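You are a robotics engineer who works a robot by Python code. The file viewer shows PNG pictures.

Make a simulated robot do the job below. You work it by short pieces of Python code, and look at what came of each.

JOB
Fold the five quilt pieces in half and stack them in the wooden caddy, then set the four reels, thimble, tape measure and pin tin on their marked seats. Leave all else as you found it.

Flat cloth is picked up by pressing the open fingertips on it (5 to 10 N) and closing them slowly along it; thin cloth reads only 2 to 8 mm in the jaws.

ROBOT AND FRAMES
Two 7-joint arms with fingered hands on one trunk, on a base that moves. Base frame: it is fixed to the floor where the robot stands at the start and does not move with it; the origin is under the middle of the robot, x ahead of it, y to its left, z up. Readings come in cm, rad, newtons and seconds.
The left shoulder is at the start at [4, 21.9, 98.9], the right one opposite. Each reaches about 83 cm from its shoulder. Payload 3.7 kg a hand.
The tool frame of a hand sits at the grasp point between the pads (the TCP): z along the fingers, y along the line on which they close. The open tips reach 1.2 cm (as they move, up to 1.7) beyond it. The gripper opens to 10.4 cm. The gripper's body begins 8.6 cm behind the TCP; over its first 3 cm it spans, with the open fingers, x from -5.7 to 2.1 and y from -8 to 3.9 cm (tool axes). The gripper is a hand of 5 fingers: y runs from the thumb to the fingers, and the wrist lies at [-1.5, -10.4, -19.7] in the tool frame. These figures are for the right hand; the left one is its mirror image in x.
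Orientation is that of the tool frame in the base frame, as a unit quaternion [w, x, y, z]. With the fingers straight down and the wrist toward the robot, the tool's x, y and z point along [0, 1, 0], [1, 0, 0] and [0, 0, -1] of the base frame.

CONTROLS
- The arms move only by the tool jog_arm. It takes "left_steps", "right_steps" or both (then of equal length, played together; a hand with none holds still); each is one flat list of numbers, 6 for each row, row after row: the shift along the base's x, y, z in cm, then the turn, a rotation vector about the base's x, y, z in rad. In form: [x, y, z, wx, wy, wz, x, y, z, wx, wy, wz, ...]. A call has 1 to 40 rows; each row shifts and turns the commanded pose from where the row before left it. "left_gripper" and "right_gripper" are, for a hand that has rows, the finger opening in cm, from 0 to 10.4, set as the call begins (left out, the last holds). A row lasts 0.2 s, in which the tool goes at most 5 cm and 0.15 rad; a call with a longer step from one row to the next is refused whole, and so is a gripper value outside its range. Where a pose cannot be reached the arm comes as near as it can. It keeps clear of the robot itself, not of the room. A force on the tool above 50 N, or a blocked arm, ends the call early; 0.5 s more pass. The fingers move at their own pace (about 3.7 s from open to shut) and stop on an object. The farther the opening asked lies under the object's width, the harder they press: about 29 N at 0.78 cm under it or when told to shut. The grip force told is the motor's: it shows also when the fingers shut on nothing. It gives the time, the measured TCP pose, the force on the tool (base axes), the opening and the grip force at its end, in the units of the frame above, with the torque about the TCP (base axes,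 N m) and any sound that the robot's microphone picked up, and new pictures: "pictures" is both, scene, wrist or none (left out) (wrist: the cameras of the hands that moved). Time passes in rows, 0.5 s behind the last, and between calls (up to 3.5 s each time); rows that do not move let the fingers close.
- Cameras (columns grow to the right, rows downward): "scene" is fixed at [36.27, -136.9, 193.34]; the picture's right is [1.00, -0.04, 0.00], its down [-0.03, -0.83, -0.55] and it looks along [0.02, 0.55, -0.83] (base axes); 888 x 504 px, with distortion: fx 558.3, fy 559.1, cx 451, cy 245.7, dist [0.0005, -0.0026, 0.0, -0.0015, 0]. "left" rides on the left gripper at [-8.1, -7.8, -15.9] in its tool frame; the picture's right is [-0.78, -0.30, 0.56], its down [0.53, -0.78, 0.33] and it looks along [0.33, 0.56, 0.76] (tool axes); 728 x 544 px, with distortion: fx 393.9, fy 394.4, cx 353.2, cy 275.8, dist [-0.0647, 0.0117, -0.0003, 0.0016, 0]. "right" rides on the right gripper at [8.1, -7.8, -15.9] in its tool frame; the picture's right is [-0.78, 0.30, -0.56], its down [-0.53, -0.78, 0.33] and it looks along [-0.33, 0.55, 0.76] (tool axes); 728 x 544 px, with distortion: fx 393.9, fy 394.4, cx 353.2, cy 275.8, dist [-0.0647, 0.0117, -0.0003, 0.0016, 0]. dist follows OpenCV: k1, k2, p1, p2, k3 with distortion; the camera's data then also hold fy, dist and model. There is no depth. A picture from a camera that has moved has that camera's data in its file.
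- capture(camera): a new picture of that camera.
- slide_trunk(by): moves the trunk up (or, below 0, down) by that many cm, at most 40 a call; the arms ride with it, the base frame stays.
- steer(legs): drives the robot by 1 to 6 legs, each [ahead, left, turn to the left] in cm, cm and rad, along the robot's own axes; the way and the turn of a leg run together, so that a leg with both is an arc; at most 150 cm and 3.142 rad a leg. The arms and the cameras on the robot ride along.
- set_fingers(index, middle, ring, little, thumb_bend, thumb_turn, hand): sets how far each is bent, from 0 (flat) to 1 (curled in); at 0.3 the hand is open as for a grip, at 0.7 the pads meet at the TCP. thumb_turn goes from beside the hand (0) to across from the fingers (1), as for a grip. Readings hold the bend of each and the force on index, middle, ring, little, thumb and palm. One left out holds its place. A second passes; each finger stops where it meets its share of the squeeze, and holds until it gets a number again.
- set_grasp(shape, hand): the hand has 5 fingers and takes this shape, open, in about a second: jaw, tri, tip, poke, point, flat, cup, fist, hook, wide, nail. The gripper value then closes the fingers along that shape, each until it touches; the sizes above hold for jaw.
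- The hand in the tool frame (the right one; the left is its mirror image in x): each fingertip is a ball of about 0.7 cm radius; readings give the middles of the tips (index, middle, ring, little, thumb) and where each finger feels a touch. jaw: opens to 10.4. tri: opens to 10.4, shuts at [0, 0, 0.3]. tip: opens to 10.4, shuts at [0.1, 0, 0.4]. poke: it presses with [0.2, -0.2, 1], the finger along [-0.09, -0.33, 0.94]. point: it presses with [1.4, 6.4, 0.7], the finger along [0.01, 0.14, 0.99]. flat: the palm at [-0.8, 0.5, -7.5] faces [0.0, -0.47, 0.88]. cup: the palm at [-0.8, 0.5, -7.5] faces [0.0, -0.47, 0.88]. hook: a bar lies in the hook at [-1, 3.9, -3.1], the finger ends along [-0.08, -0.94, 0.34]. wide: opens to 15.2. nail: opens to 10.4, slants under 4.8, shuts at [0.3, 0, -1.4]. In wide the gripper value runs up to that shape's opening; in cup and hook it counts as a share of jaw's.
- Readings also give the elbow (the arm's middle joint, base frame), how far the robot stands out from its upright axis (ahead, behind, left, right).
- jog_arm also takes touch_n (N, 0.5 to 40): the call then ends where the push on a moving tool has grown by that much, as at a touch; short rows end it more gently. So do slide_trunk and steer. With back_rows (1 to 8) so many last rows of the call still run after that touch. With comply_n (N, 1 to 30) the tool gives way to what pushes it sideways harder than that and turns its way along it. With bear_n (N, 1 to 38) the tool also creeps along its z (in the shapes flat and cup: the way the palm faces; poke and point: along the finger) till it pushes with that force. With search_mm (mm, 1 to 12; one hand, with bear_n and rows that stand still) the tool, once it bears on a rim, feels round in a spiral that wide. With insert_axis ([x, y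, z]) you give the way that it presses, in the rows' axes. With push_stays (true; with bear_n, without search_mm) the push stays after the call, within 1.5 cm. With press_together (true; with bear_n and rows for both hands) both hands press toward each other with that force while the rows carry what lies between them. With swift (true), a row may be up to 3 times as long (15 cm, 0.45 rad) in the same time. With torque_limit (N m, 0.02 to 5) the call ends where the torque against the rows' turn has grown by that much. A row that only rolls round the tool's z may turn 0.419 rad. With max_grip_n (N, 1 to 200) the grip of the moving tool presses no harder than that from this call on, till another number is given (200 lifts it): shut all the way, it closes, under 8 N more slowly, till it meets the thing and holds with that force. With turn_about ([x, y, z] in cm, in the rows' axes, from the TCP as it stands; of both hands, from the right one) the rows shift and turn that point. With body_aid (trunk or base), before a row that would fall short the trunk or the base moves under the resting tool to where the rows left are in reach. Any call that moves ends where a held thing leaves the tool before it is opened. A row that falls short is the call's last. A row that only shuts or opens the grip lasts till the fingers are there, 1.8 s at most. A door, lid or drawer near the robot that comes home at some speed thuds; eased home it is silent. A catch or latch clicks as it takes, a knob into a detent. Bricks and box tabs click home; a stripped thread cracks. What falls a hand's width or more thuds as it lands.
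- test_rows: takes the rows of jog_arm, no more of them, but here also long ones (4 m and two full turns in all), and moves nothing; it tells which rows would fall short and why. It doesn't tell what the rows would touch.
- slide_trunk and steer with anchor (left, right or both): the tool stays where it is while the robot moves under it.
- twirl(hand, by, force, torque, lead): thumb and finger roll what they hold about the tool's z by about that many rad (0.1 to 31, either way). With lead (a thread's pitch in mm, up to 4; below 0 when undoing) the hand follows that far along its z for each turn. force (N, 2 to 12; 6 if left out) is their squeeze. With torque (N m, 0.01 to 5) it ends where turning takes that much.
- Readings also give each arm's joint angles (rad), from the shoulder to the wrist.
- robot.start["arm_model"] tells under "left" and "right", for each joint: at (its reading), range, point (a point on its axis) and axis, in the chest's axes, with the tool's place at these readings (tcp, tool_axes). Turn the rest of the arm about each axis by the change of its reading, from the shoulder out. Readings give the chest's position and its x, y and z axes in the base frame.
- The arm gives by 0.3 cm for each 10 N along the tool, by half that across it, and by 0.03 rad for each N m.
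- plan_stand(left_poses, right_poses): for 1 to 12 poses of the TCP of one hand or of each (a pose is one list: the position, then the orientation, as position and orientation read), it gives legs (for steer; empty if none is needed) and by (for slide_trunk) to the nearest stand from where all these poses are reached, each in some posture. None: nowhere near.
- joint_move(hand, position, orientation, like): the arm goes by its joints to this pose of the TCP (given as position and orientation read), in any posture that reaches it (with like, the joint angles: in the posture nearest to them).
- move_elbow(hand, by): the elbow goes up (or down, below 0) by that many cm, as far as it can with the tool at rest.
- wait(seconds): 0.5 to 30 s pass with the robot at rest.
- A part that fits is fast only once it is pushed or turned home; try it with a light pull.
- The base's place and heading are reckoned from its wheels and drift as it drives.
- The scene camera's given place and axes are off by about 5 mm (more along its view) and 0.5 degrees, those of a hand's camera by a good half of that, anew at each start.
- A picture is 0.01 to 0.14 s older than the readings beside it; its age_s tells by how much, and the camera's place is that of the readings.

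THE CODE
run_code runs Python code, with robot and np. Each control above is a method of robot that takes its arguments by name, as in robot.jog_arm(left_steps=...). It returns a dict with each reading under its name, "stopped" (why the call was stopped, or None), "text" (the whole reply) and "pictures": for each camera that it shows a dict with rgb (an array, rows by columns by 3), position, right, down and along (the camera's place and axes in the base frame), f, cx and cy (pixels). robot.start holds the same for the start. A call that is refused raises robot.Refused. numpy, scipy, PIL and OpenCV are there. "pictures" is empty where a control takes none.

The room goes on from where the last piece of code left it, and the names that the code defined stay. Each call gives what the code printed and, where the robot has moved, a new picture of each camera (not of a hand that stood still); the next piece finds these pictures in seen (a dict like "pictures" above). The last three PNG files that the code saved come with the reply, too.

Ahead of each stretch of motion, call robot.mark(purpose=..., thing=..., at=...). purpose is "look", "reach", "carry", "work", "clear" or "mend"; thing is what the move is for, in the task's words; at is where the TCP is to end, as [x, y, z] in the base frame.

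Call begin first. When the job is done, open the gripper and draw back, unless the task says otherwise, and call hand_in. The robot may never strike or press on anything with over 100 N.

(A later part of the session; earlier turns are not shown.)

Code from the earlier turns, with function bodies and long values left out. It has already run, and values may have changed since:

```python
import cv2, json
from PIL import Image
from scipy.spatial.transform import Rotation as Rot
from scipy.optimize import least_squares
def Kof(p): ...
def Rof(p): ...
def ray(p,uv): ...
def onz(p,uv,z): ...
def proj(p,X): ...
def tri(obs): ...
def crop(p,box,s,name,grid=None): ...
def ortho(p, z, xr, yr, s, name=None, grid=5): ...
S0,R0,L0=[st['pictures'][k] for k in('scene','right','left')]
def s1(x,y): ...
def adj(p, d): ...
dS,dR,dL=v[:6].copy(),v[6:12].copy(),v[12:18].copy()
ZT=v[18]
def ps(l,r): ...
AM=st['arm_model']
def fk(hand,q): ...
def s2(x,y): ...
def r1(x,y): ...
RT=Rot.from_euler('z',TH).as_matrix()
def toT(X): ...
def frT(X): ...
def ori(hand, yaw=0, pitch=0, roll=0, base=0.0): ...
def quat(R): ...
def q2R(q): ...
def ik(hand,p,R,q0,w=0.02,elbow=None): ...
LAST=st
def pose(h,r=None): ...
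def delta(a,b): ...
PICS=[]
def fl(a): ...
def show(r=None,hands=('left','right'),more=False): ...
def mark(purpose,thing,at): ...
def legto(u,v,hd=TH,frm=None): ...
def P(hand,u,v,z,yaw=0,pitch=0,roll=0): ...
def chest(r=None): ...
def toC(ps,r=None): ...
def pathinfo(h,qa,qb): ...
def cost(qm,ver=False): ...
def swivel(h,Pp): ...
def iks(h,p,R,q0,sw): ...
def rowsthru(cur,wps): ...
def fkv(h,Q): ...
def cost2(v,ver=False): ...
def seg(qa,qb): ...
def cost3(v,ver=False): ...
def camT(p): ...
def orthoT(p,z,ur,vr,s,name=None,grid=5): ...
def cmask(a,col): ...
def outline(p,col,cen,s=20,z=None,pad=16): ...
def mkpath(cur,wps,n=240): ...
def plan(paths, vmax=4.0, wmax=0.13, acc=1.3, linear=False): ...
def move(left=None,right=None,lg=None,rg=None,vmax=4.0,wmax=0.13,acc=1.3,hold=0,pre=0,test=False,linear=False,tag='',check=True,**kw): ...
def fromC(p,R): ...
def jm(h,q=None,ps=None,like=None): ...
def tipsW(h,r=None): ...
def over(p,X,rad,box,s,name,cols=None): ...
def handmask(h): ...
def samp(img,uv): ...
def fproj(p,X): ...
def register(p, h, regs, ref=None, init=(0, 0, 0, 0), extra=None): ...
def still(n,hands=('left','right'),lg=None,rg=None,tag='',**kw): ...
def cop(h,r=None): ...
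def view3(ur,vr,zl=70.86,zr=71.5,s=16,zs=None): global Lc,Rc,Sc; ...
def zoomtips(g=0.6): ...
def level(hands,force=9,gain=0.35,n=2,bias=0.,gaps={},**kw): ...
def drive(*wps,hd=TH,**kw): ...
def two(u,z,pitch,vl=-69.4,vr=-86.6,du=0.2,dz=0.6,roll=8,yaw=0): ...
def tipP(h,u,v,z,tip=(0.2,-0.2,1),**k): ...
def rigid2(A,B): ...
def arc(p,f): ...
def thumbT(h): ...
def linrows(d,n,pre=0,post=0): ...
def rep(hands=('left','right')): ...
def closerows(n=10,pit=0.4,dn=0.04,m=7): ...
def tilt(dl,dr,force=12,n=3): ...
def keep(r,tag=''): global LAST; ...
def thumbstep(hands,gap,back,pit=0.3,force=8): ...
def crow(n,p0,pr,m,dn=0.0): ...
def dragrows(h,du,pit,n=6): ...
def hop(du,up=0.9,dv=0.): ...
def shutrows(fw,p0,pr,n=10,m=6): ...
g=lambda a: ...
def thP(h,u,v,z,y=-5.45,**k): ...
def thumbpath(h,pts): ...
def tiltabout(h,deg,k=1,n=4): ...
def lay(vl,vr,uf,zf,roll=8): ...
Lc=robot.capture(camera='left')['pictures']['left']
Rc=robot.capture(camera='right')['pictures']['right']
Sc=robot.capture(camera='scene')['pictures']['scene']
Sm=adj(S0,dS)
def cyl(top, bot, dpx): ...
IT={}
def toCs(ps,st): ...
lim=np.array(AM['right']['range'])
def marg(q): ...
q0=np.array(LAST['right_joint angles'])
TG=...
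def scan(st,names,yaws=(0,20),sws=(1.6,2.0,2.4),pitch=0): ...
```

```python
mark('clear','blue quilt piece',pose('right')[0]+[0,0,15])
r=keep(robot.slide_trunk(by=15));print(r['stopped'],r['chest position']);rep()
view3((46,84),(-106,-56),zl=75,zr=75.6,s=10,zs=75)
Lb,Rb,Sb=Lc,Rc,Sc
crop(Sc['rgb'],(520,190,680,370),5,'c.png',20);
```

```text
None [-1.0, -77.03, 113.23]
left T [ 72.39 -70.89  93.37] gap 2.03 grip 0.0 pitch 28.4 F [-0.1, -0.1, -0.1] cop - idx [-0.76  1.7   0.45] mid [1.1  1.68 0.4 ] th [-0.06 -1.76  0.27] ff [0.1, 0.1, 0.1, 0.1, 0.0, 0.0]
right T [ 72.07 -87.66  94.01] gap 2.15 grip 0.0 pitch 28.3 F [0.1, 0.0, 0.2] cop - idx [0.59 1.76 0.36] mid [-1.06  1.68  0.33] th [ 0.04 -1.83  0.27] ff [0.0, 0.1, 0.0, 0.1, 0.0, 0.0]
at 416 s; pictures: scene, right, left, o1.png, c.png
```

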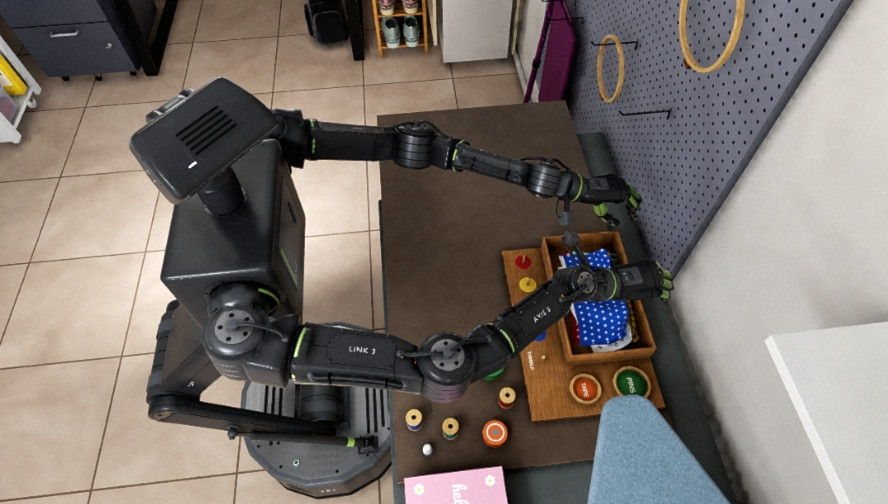

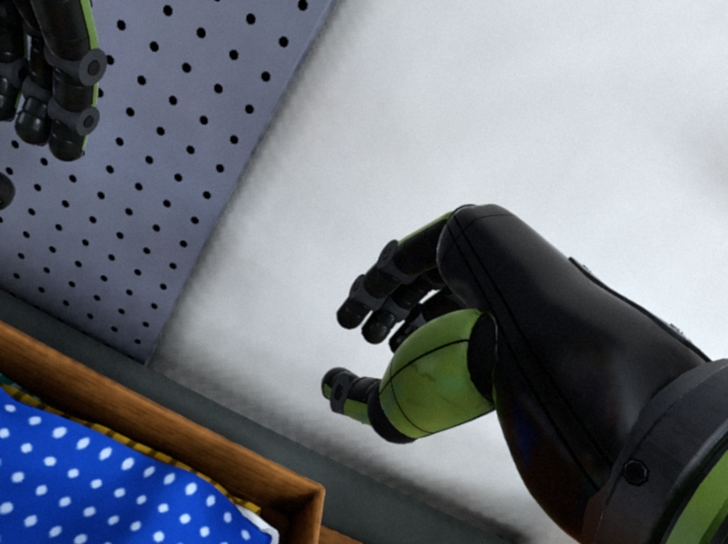

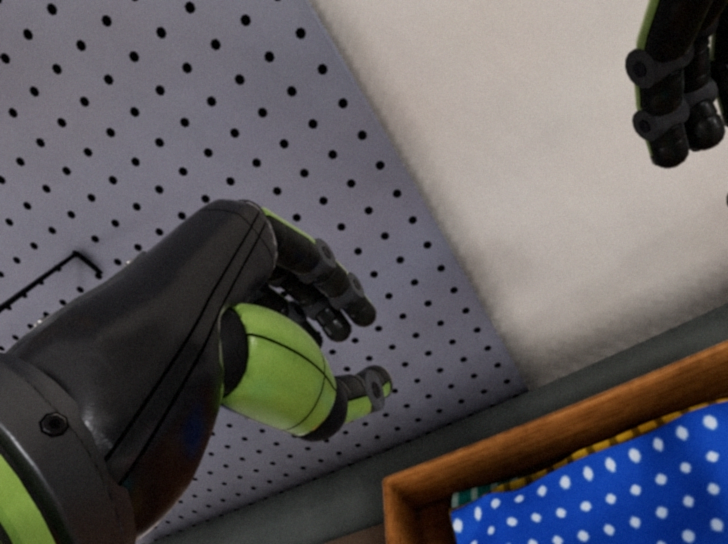

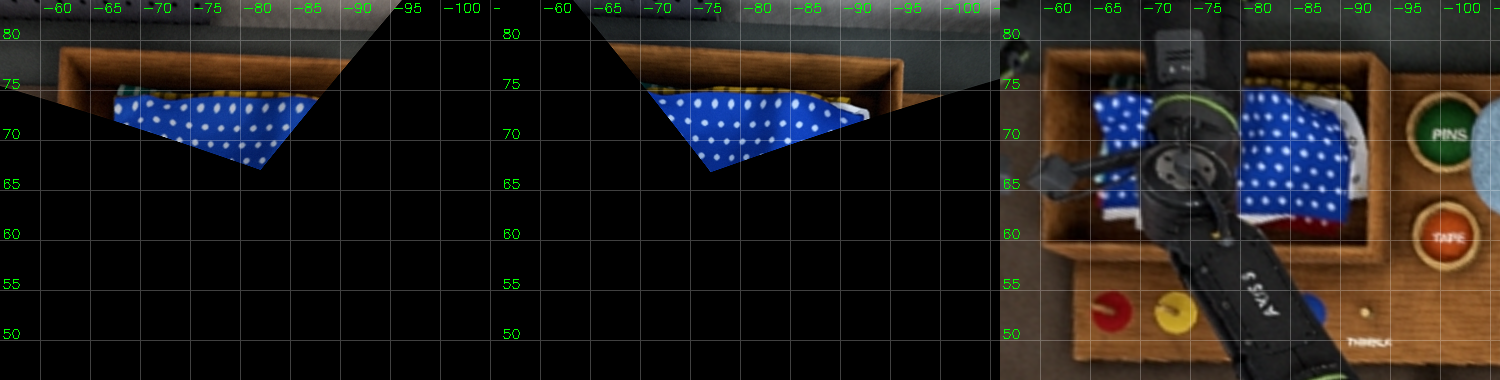

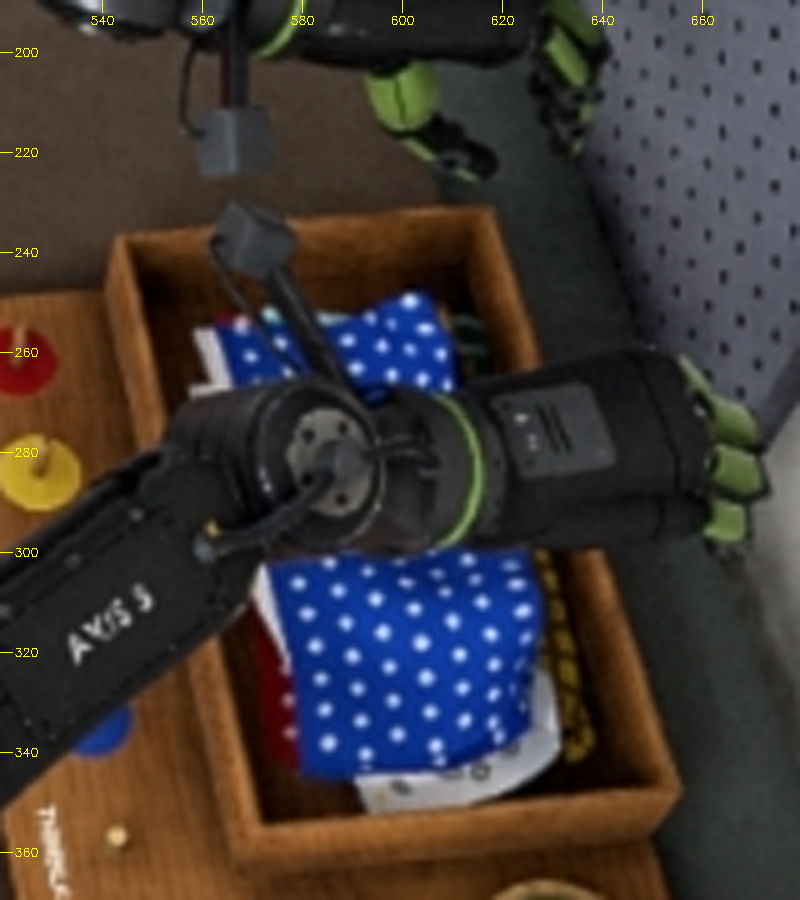

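```python
mark('reach','red reel',frT([43.0,-100,83]))
a=[P('left',55,-58,95,pitch=15,roll=4),P('left',32,-44,95,pitch=0,roll=0)]
b=[P('right',58,-93,92,pitch=15,roll=4),P('right',42.6,-99.8,83,pitch=0,roll=0,yaw=5)]
move(left=a,right=b,test=True)
r=move(left=a,right=b,vmax=4.2,acc=0.9)
r=keep(robot.set_grasp(shape='tri',hand='right'));rep();print(LAST['right_fingertips'],toT(LAST['right_elbow']),LAST['chest position'],LAST['right_joint angles'])
Lc=robot.capture(camera='left')['pictures']['left'];Rc=robot.capture(camera='right')['pictures']['right'];Sc=robot.capture(camera='scene')['pictures']['scene']
R1,L1,S1=Rc,Lc,Sc
crop(Sc['rgb'],(520,200,680,380),5,'c.png',20);
```

```text
15 rows: every row is in reach
left fingertips at the last pose, as now bent (base frame): [[36.8, -42.0, 94.7], [36.7, -40.3, 94.7], [36.6, -38.6, 95.1], [36.7, -37.1, 96.3], [33.3, -41.7, 94.8]]
right fingertips at the last pose, as now bent (base frame): [[51.2, -95.6, 82.6], [51.5, -97.3, 82.6], [51.8, -98.9, 83.0], [52.3, -100.4, 84.2], [47.8, -96.7, 82.7]]
left T [ 32.05 -43.93  95.06] gap 2.03 grip 0.0 pitch 0.4 F [-0.1, 0.5, -0.2] cop - idx [-0.76  1.7   0.45] mid [1.1  1.68 0.4 ] th [-0.06 -1.76  0.27] ff [0.0, 0.0, 0.0, 0.0, 0.0, 0.0]
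right T [ 42.49 -99.76  83.08] gap 9.67 grip 0.1 pitch 0.3 F [0.4, 0.2, 0.0] cop - idx [0.93 5.74 0.41] mid [-0.92  5.83  0.37] th [-0.07 -5.94  0.21] ff [0.1, 0.0, 0.0, 0.0, 0.0, 0.1]
[[0.93, 5.74, 0.41], [-0.92, 5.83, 0.37], [-2.5, -0.83, -5.3], [-3.64, -0.87, -5.76], [-0.07, -5.94, 0.21]] [  14.67 -124.69  110.49] [-1.34, -76.98, 113.29] [1.436, 0.998, -1.761, 1.97, 0.77, -0.972, 1.159]
at 422 s; pictures: scene, right, left, c.png
```

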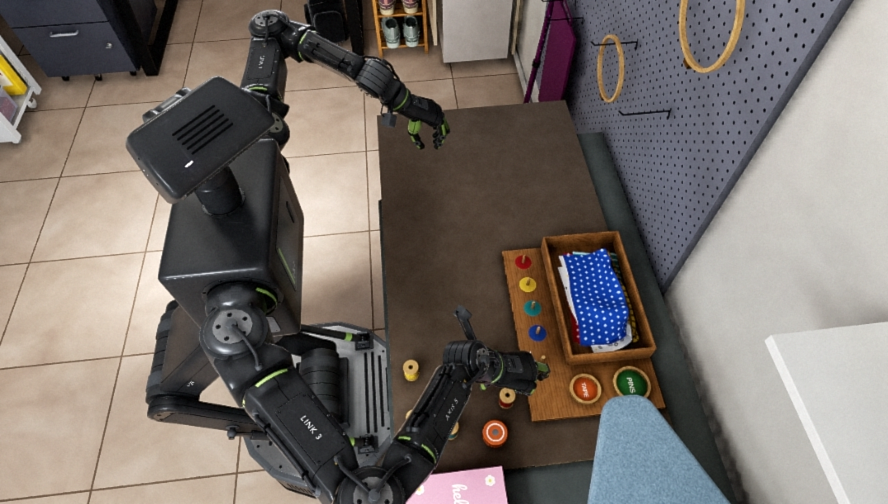

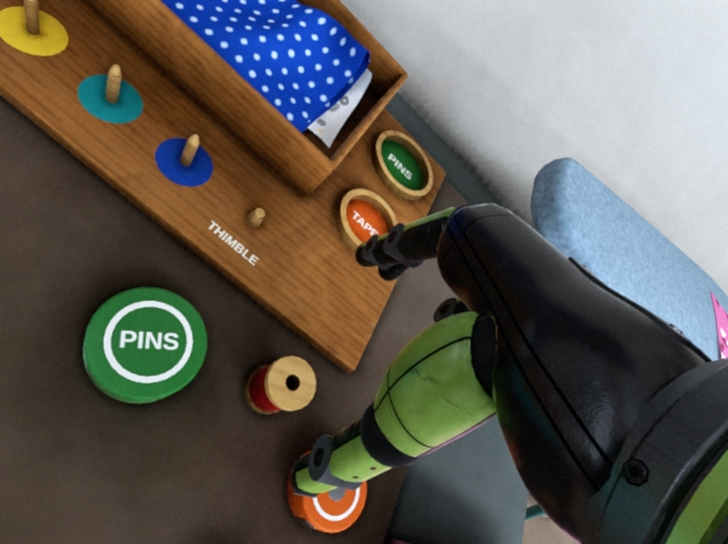

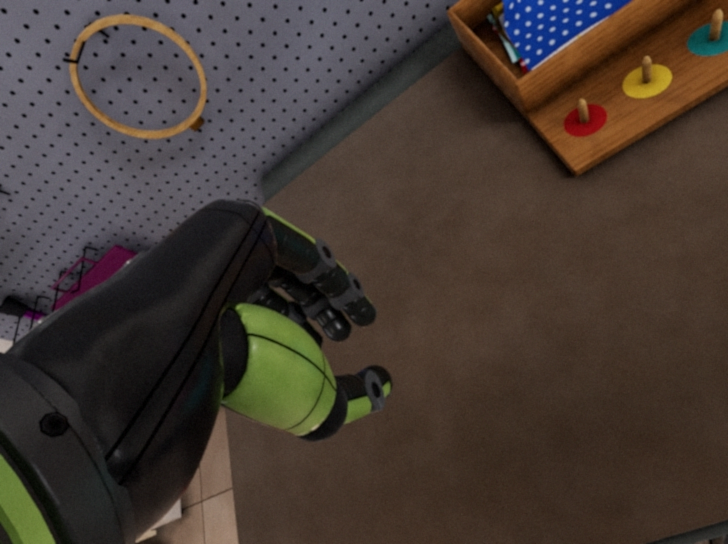

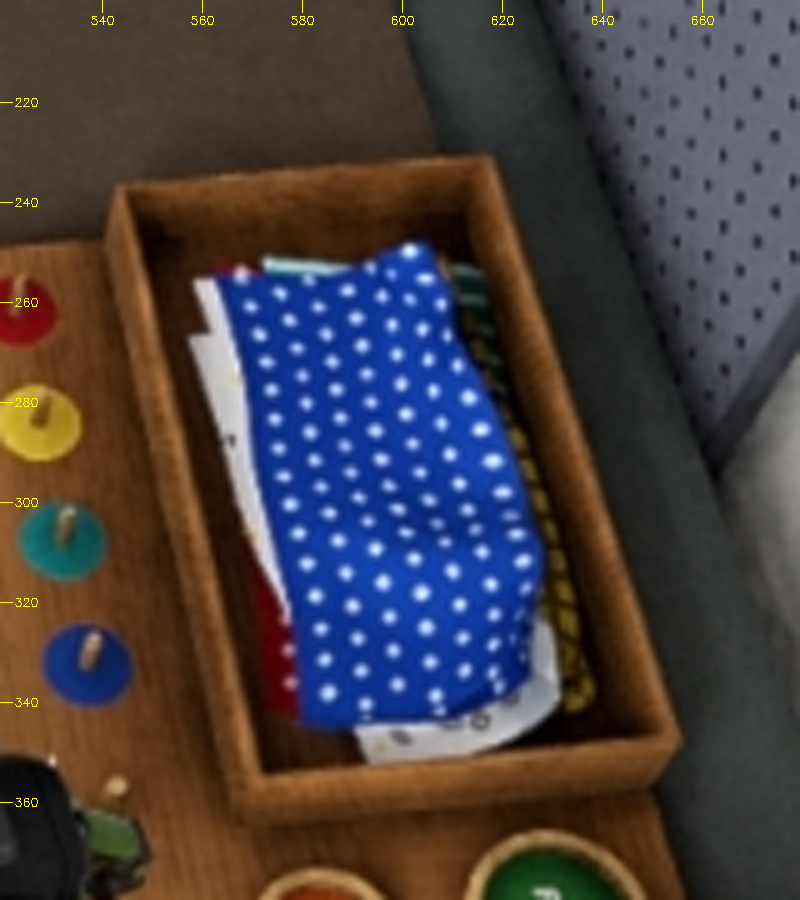

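```python
from scipy.ndimage import map_coordinates
def ringpts(c,r,th): return np.array(c)+np.c_[r*np.cos(th),r*np.sin(th),0*th]
def edges(p,cT,r,w=4,sign=None,chan=None,arc=None,n=72,sg=0.7):
    # strongest radial edge near the projected level circle; returns pixels, strengths
    th=np.linspace(0,2*np.pi,n,endpoint=False);pt=camT(p);uv=proj(pt,ringpts(cT,r,th));tg=proj(pt,ringpts(cT,r,th+0.01))-uv
    nn=np.c_[tg[:,1],-tg[:,0]];nn/=np.linalg.norm(nn,axis=1)[:,None];c=proj(pt,cT);nn*=np.sign(((uv-c)*nn).sum(1))[:,None]
    img=cv2.GaussianBlur(p['rgb'].astype('f4'),(0,0),sg);t=np.arange(-w,w+.01,0.25);out=[];S=[]
    for k in range(n):
        q=uv[k]+t[:,None]*nn[k]
        pr=np.stack([map_coordinates(img[...,j],[q[:,1],q[:,0]],order=3 if False else 1,mode='nearest') for j in range(3)],1)
        d=(pr[4:]-pr[:-4]);s=np.linalg.norm(d,axis=1) if chan is None else (d@np.array(chan,float))*(sign or 1)
        i=np.argmax(s);lo,hi=max(i-4,0),min(i+5,len(s));ww=np.clip(s[lo:hi]-0.6*s[i],0,None)
        ti=(t[2:-2][lo:hi]*ww).sum()/max(ww.sum(),1e-9);out.append(uv[k]+ti*nn[k]);S.append(s[i] if 0<i<len(s)-1 else 0)
    out=np.array(out);S=np.array(S);ang=np.degrees(np.arctan2(*(out-c).T[::-1]))%360
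    ok=S>max(4,0.2*np.percentile(S,80))
    if arc is not None: ok&=np.any([((ang-a)%360)<=((b-a)%360) for a,b in arc],0)
    return out[ok]
def fitc(p,cT,r,free='r',it=3,w=5,show=None,**k):
    cT=np.array(cT,float);pt=camT(p)
    for i in range(it):
        E=edges(p,cT,r,w=w if i==0 else 2.5,**k);D=ray(pt,E);o=np.array(pt['position'])
        def f(x):
            z=x[2] if free=='z' else cT[2];rr=x[2] if free=='r' else r
            X=o+D*((z-o[2])/D[:,2])[:,None];return (np.hypot(X[:,0]-x[0],X[:,1]-x[1])-rr)*(o[2]-cT[2])/(o[2]-z)
        s=least_squares(f,[cT[0],cT[1],r if free=='r' else cT[2]],loss='cauchy',f_scale=0.02)
        cT[:2]=s.x[:2]
        if free=='r': r=s.x[2]
        if free=='z': cT[2]=s.x[2]
    if show is not None: show.append((E,proj(pt,ringpts(cT,r,np.linspace(0,6.3,80)))))
    return cT,r,len(E),np.median(np.abs(s.fun))
def showfit(p,sh,box,s,name,gm=1.0):
    a=crop((255*(p['rgb']/255.)**gm).astype('u1'),box,s,name,20)
    for E,C in sh:
        for q in C: cv2.circle(a,tuple(np.int32((q-box[:2]+0.5)*s)),1,(0,255,255),-1)
        for q in E: cv2.circle(a,tuple(np.int32((q-box[:2]+0.5)*s)),1,(255,0,255),-1)
    Image.fromarray(a).save(name);return a
pt=camT(R1);sh=[]
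c=onz(pt,(292.5,382.7),75.5);print('hole',c)
print('top',fitc(R1,c,1.75,show=sh));print('hole',fitc(R1,c,0.48,show=sh,w=3))
print('foot',fitc(R1,[c[0],c[1],71.6],1.75,free='z',arc=[(70,240)],show=sh,w=3))
c=onz(pt,(147,340),73.9);print('tin ring',fitc(R1,c,2.6,show=sh,w=3,chan=(-1,0,-1)));print('tin',fitc(R1,c,3.35,show=sh,arc=[(220,60)]))
showfit(R1,sh,(70,275,340,425),5,'a.png',0.7)
sh=[]
for n,px in[('yellow',(33,31)),('teal',(111,98)),('blue',(185,161))]:
    print(n,fitc(R1,onz(pt,px,72.8),2.0,show=sh,arc=[(320,230)]))
showfit(R1,sh,(0,0,450,280),3,'b.png',0.8);
```

```text
hole [  42.38 -100.59   75.5 ]
top (array([  42.4 , -100.57,   75.5 ]), np.float64(1.7143632805160451), 65, np.float64(0.0075340915704722455))
hole (array([  42.4 , -100.57,   75.5 ]), np.float64(0.4888652322616348), 72, np.float64(0.003591011036105596))
foot (array([  42.71, -100.89,   70.39]), 1.75, 30, np.float64(0.016689251035896295))
tin ring (array([ 40.27, -92.05,  73.9 ]), np.float64(2.4323805214703), 72, np.float64(0.004780378598959745))
tin (array([ 40.21, -92.05,  73.9 ]), np.float64(3.3387815353809827), 40, np.float64(0.006816773102606755))
yellow (array([ 53.37, -72.57,  72.8 ]), np.float64(2.12648409528619), 48, np.float64(0.007807423341344988))
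teal (array([ 53.05, -79.24,  72.8 ]), np.float64(2.1051580924322475), 58, np.float64(0.010465727469084474))
blue (array([ 52.71, -85.88,  72.8 ]), np.float64(2.0864662387226223), 56, np.float64(0.008600383845014603))
at 422 s; pictures: a.png, b.png
```

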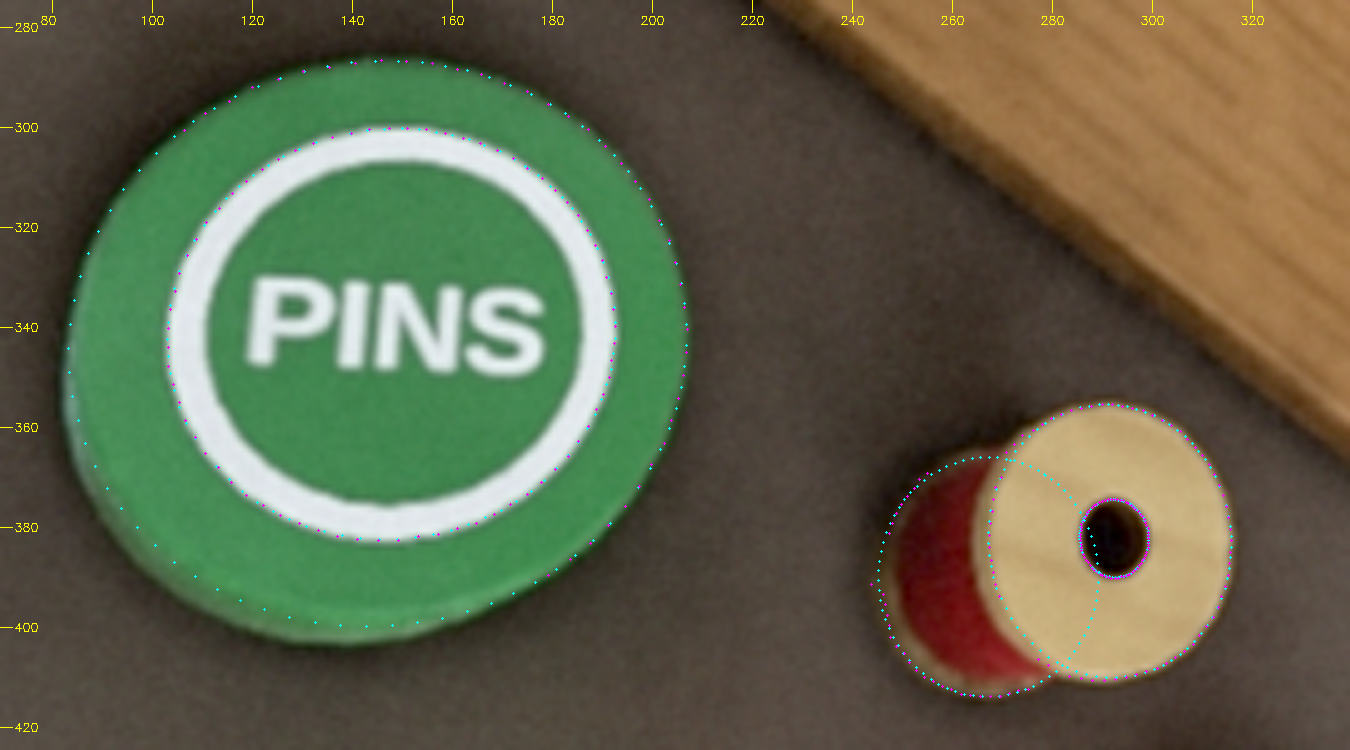

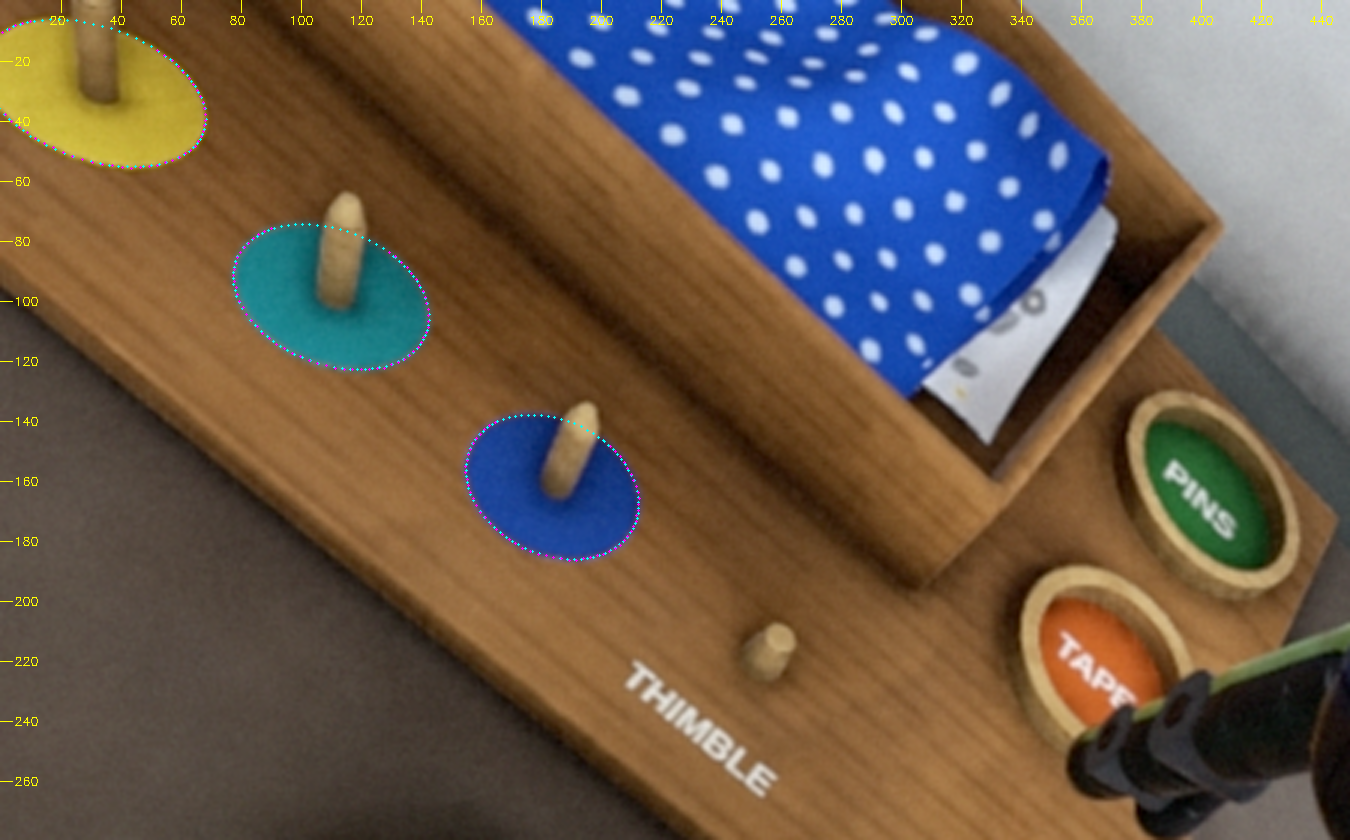

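```python
def rR():
    p,R=pose('right');z=RT.T@R[:,2]
    print('T',toT(p),'tilt u%.1f v%.1f'%tuple(np.degrees(z[:2])),'gap',LAST['right_finger_gap'],'grip',LAST['right_finger_force'],'F',np.round(toT(LAST['right_contact_force']),1),'tips',[LAST['right_fingertips'][k] for k in(0,1,4)],'ff',LAST['right_finger forces'],'E',np.round(toT(LAST['right_elbow'])),'cz',LAST['chest position'][2])
def capR():
    global Rc
    Rc=robot.capture(camera='right')['pictures']['right'];return Rc
mark('reach','red reel',frT([42.4,-100.57,74.5]))
r=move(right=[P('right',42.4,-100.5,78,yaw=5),P('right',42.4,-100.57,74.5,yaw=5)],rg=5.2,vmax=1.6,acc=0.45,max_grip_n=12,hold=1);rR()
R2=capR();pt=camT(R2);sh=[]
print(fitc(R2,[42.4,-100.57,75.5],0.49,show=sh,w=5));print(fitc(R2,[42.4,-100.57,75.5],1.714,show=sh,w=4,arc=[(100,300)]))
showfit(R2,sh,(240,220,480,460),4,'a.png',0.7);
```

```text
T [  42.39 -100.61   74.56] tilt u0.2 v0.2 gap 5.23 grip 0.0 F [0.7 0.2 0.1] tips [[0.83, 3.3, 0.45], [-0.91, 3.25, 0.43], [-0.07, -3.47, 0.28]] ff [0.1, 0.0, 0.0, 0.1, 0.1, 0.0] E [  15. -124.  107.] cz 113.28
(array([  42.43, -100.68,   75.5 ]), np.float64(0.4974096560950128), 72, np.float64(0.0033107430112088165))
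(array([  42.43, -100.69,   75.5 ]), np.float64(1.718386363093236), 35, np.float64(0.00804204523329699))
at 425 s; pictures: scene, right, a.png
```

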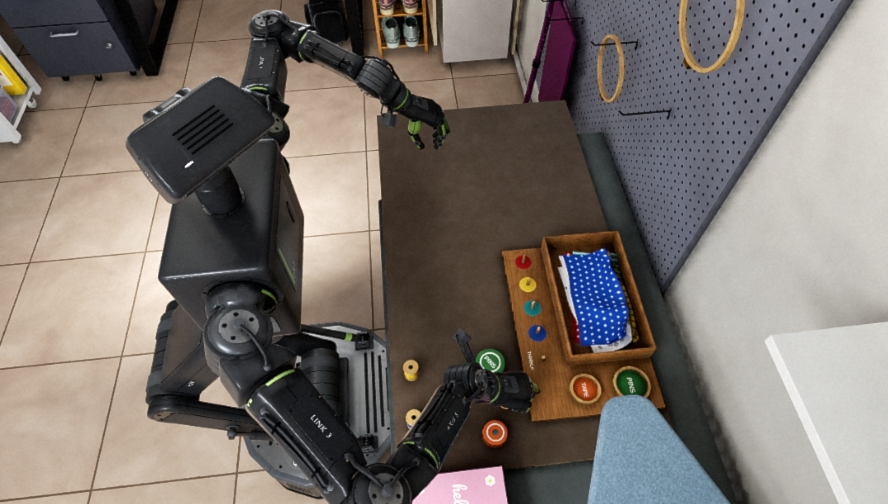

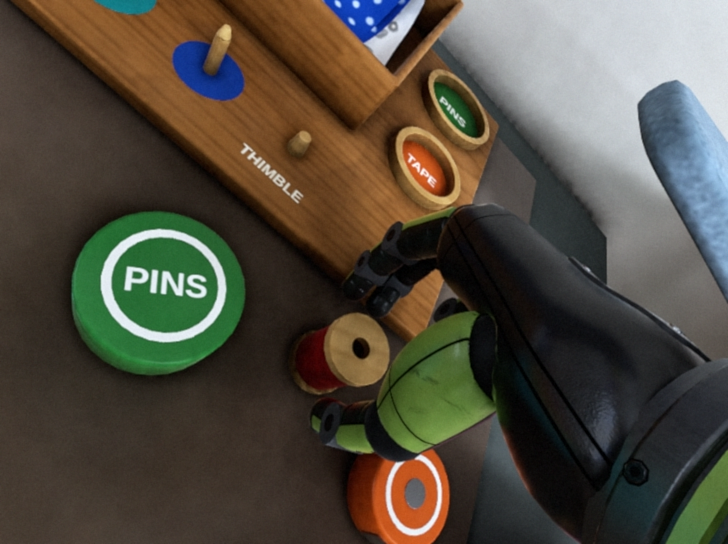

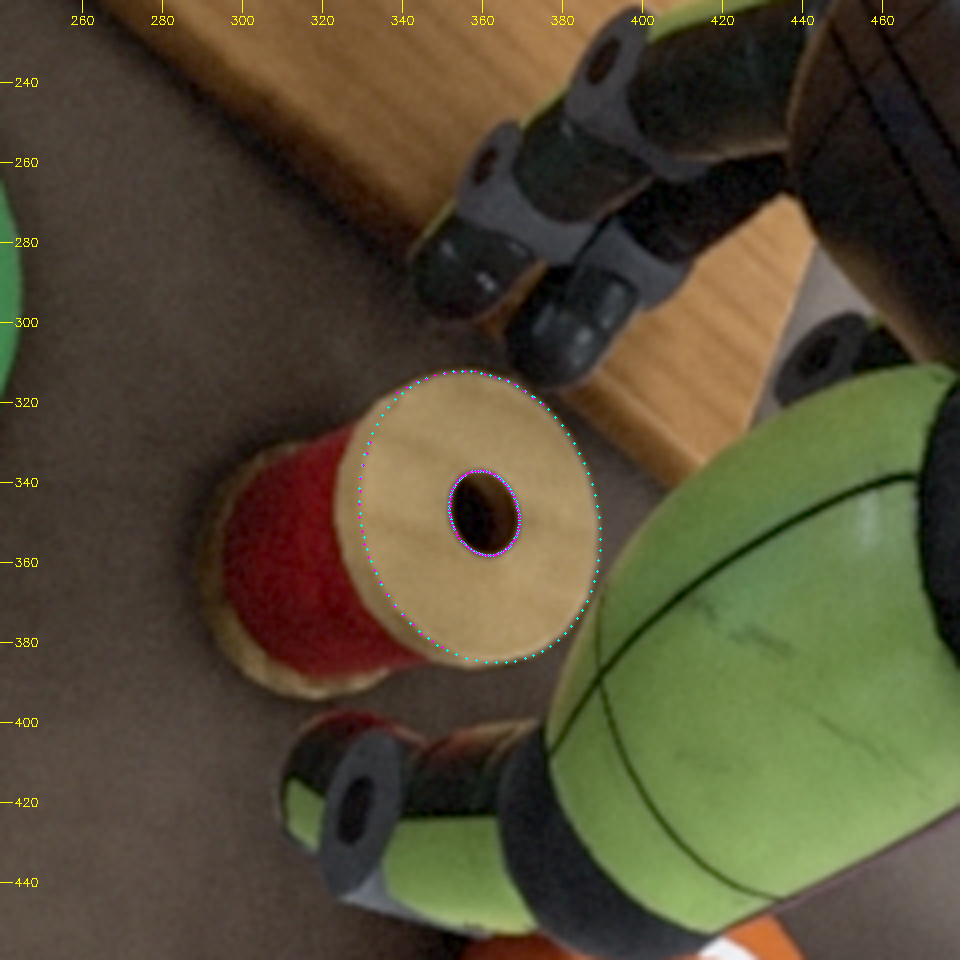

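```python
r=still(5,hands=('right',),rg=2.0,max_grip_n=12);rR()
R3=capR();sh=[];print(fitc(R3,[42.4,-100.6,75.5],0.497,show=sh,w=5))
if LAST['right_finger_force']>8 and LAST['right_finger_gap']>2.5:
    mark('carry','red reel',frT([53.7,-65.9,75.9]))
    r=move(right=[P('right',42.6,-99.8,78.5,yaw=5),P('right',46,-88,82.3,yaw=10),P('right',52.3,-70,82.3,yaw=17),P('right',53.6,-65.9,81.0,yaw=18)],vmax=4.0,acc=0.8);rR()
R4=capR();Lc=robot.capture(camera='left')['pictures']['left']
crop(R4,(200,240,440,480),4,'a.png',20);
```

```text
T [  42.37 -100.6    74.57] tilt u0.2 v0.2 gap 2.73 grip 8.6 F [0.8 0.5 0. ] tips [[0.84, 2.09, 0.38], [-0.89, 1.87, 0.32], [0.01, -2.14, 0.3]] ff [4.3, 2.4, 0.0, 0.0, 6.7, 0.0] E [  15. -124.  107.] cz 113.28
(array([  42.89, -100.64,   75.5 ]), np.float64(0.4988348695296741), 72, np.float64(0.003247129854111408))
T [ 53.75 -65.82  80.95] tilt u-0.3 v-0.2 gap 2.61 grip 8.2 F [ 0.7  0.1 -0.4] tips [[0.84, 2.09, 0.38], [-0.75, 1.87, 0.32], [0.01, -2.14, 0.3]] ff [4.0, 3.1, 0.1, 0.0, 6.4, 0.0] E [ 27. -94. 106.] cz 113.35
at 431 s; pictures: scene, right, a.png
```

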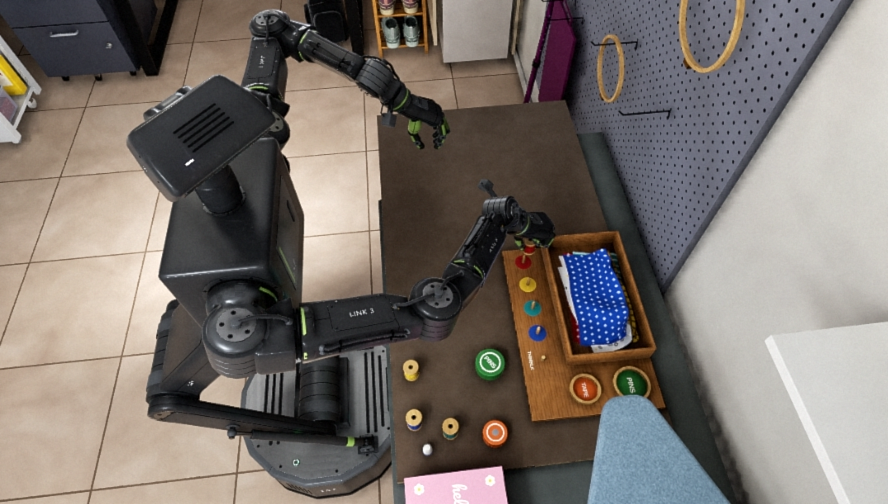

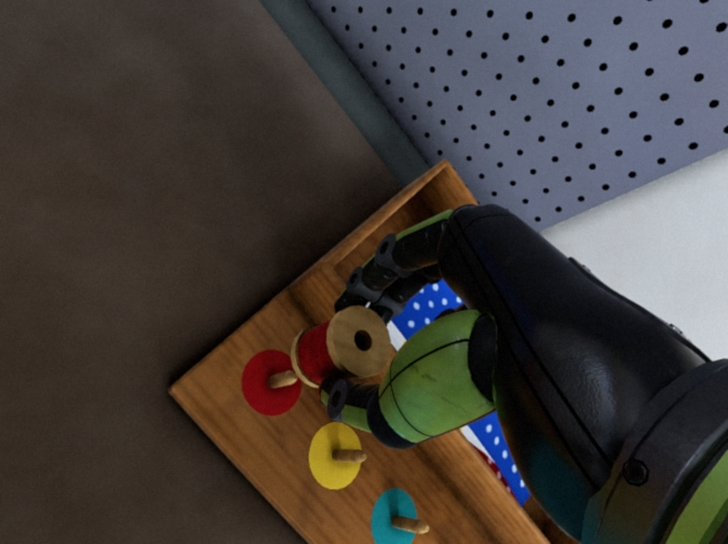

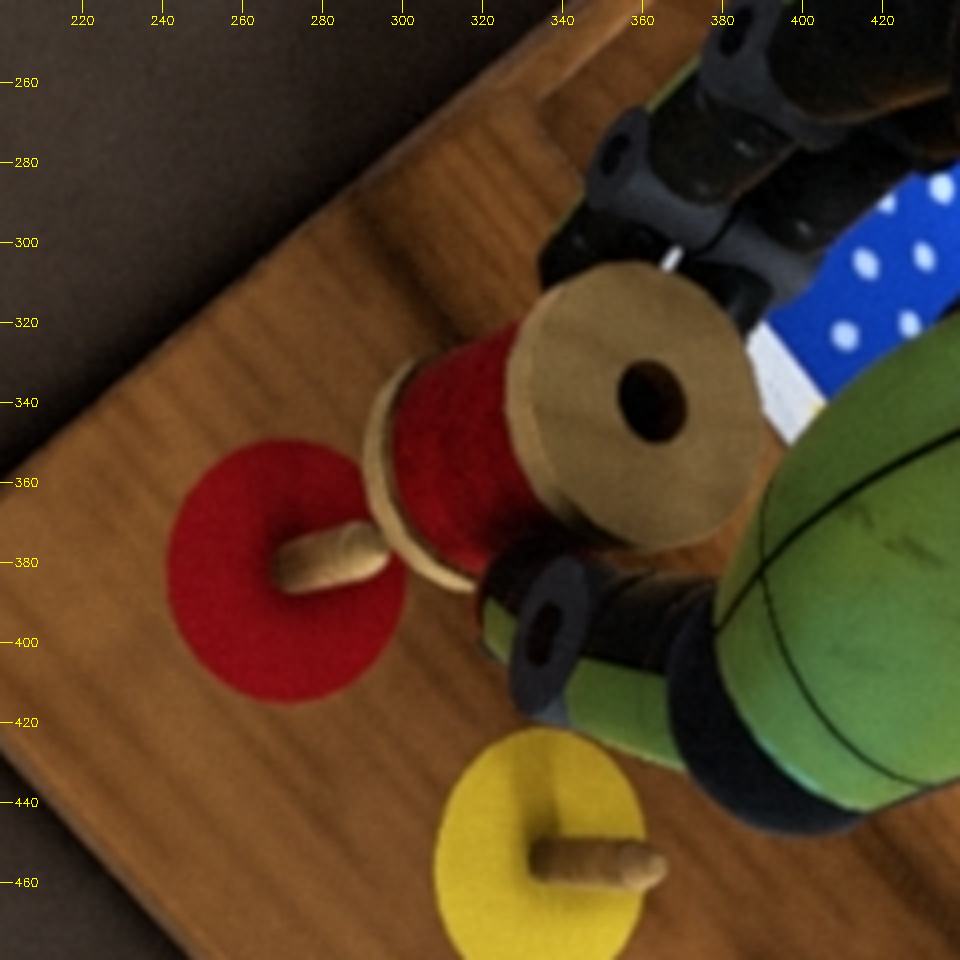

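```python
def reelfit(p,sh,h0=0.93):
    pt=camT(p);T=toT(pose('right')[0]);c=onz(pt,(362,341),T[2]+h0)
    ch=fitc(p,c,0.498,show=sh,w=6);c=ch[0]
    ct=fitc(p,c,1.717,free='z',show=sh,w=3,arc=[(240,100)])
    c2=fitc(p,c,1.717,free='r',w=3,arc=[(240,100)])
    print('hole',ch);print('top z-free',ct);print('top',c2)
    cb=fitc(p,c-[0,0,4.05],1.717,free=None,show=sh,w=3,arc=[(110,225)]);print('foot',cb)
    return c,cb[0],T
sh=[];top,foot,T=reelfit(R4,sh);pt=camT(R4)
D={}
for n,px,arc in[('red',(271,382),[(20,290)]),('yellow',(335,455),[(40,320)]),('teal',(394,518),[(130,350)])]:
    D[n]=fitc(R4,onz(pt,px,72.8),2.1,show=sh,arc=arc);print(n,D[n])
print('spacing',np.linalg.norm(D['red'][0]-D['yellow'][0]),np.linalg.norm(D['teal'][0]-D['yellow'][0]))
print('R1 spacing',np.hypot(.32,6.67),np.hypot(.34,6.64))
# peg tip height from yellow
c=D['yellow'][0];print([(h,np.round(proj(pt,c+[0,0,h]),1)) for h in(3,3.3,3.6,3.9)])
showfit(R4,sh,(220,280,460,544),4,'a.png',0.7);
```

```text
hole (array([ 54.22, -65.79,  81.88]), np.float64(0.5002467187738227), 72, np.float64(0.00507367856781038))
top z-free (array([ 54.13, -65.74,  81.98]), 1.717, 35, np.float64(0.010275418351187716))
top (array([ 54.2 , -65.77,  81.88]), np.float64(1.7283959567649525), 35, np.float64(0.010346432551653573))
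foot (array([ 54.33, -65.86,  77.83]), 1.717, 21, np.float64(0.005082916705155149))
red (array([ 53.06, -65.86,  72.8 ]), np.float64(2.0558285679718344), 55, np.float64(0.00664242144956706))
yellow (array([ 52.73, -72.36,  72.8 ]), np.float64(2.062851596740814), 59, np.float64(0.007861254644579319))
teal (array([ 52.43, -78.79,  72.8 ]), np.float64(2.034720477127321), 43, np.float64(0.008622819086540279))
spacing 6.51076805673932 6.433188214210497
R1 spacing 6.677671749943988 6.648699120880715
[(3, array([361.9, 455.8])), (3.3, array([364.8, 455.9])), (3.6, array([367.8, 456.1])), (3.9, array([370.8, 456.2]))]
at 431 s; pictures: a.png
```

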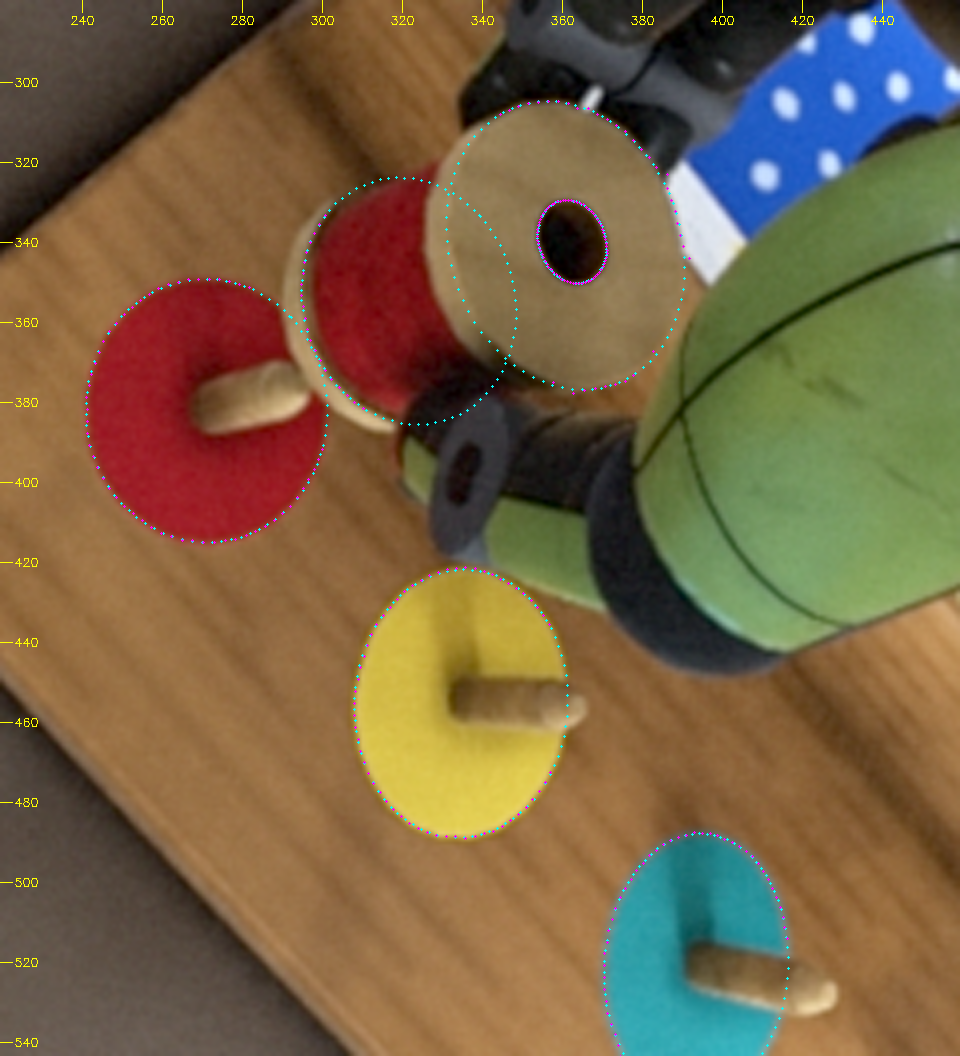

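```python
sh=[]
print(fitc(R4,[54.08,-65.68,77.83],1.717,free=None,show=sh,w=2.5,arc=[(110,225)],chan=(0,-1,-0.3)))
for n in D:
    print(n,fitc(R4,D[n][0],2.1,free='z',show=sh,arc={'red':[(20,290)],'yellow':[(40,320)],'teal':[(130,350)]}[n]))
print(toT(R4['position']))
for n,px in[('yellow',(33,31)),('teal',(111,98)),('blue',(185,161))]:
    print(n,fitc(R1,onz(camT(R1),px,72.8),2.1,free='z',arc=[(320,230)]))
print('R2 blue',fitc(R2,onz(camT(R2),(208,70),72.8),2.1,free='z',arc=[(330,260)]))
showfit(R4,sh,(230,290,400,430),6,'a.png',0.7);
```

```text
(array([ 54.06, -65.73,  77.83]), 1.717, 21, np.float64(0.007609445016814708))
red (array([ 53.26, -65.98,  72.28]), 2.1, 55, np.float64(0.006796494935443472))
yellow (array([ 52.89, -72.58,  72.37]), 2.1, 59, np.float64(0.007984562433559049))
teal (array([ 52.7 , -79.37,  72.03]), 2.1, 43, np.float64(0.008892366038017779))
[ 43.95 -60.46  96.92]
yellow (array([ 53.13, -72.81,  73.13]), 2.1, 48, np.float64(0.008212299797435896))
teal (array([ 53.  , -79.28,  72.87]), 2.1, 58, np.float64(0.009887869978031708))
blue (array([ 52.83, -85.84,  72.63]), 2.1, 56, np.float64(0.009850922008981512))
R2 blue (array([ 52.81, -86.  ,  72.74]), 2.1, 63, np.float64(0.00969666508797139))
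at 431 s; pictures: a.png
```

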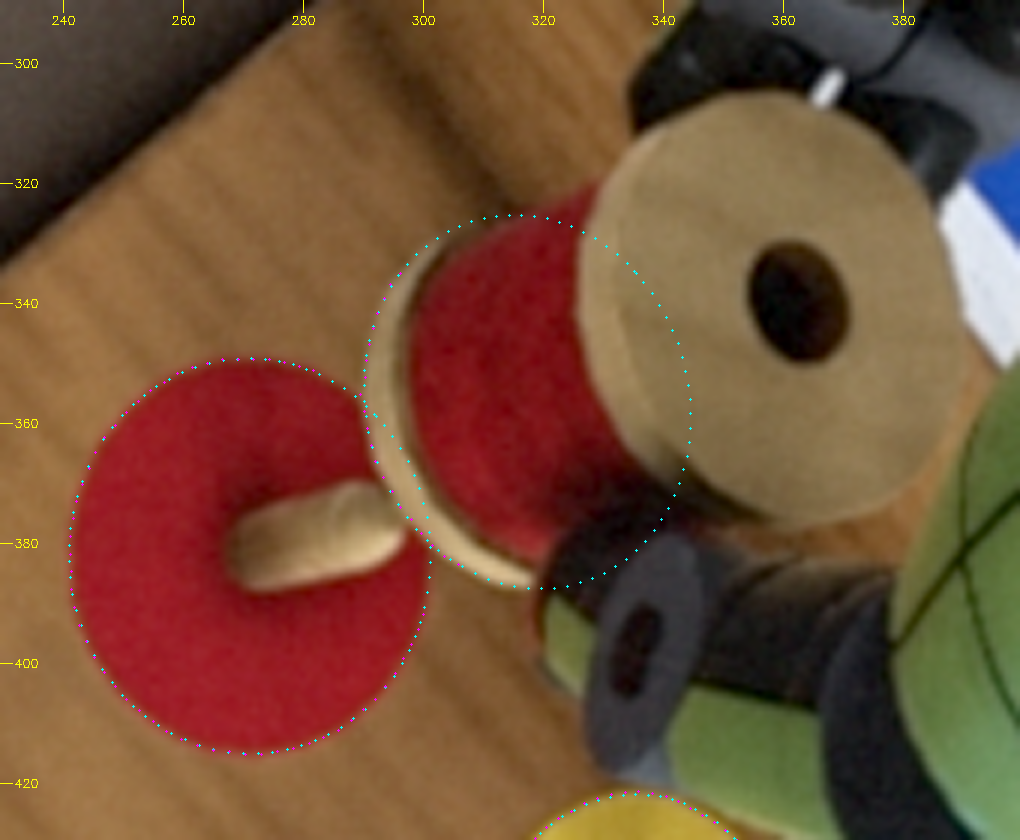

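```python
def shiftP(du,dv,dz,frm=None):
    p,R=frm or pose('right');return (p+frT([du,dv,dz]),R)
r=move(right=[shiftP(-0.85,-0.19,-1.0),shiftP(-0.9,-0.2,-1.8),shiftP(-0.9,-0.2,-5.9)],vmax=0.5,acc=0.25,touch_n=4,linear=True);rR()
R5=capR();Lc=robot.capture(camera='left')['pictures']['left']
a=crop(R5,(200,240,440,480),3,'a.png',20);b=crop(Lc,(520,20,700,200),4,'b.png',20);Image.fromarray(np.hstack([a,b])).save('a.png')
```

```text
!! stopped in row 14 (right hand): the force on the tool changed by as much as was asked; the commanded pose now lies on the row's line, as far along as the tool got
STOPPED stopped in row 14 (right hand): the force on the tool changed by as much as was asked; the commanded pose now lies on the row's line, as far along as the tool got
T [ 52.84 -66.1   75.5 ] tilt u-0.4 v-0.3 gap 2.69 grip 10.6 F [ 1.3 -0.1 -0.2] tips [[0.81, 2.1, 0.43], [-0.89, 1.81, 0.23], [0.01, -2.14, 0.3]] ff [4.9, 3.3, 0.0, 0.1, 7.8, 0.1] E [ 26. -94. 103.] cz 113.33
at 435 s; pictures: scene, right, b.png, a.png
```

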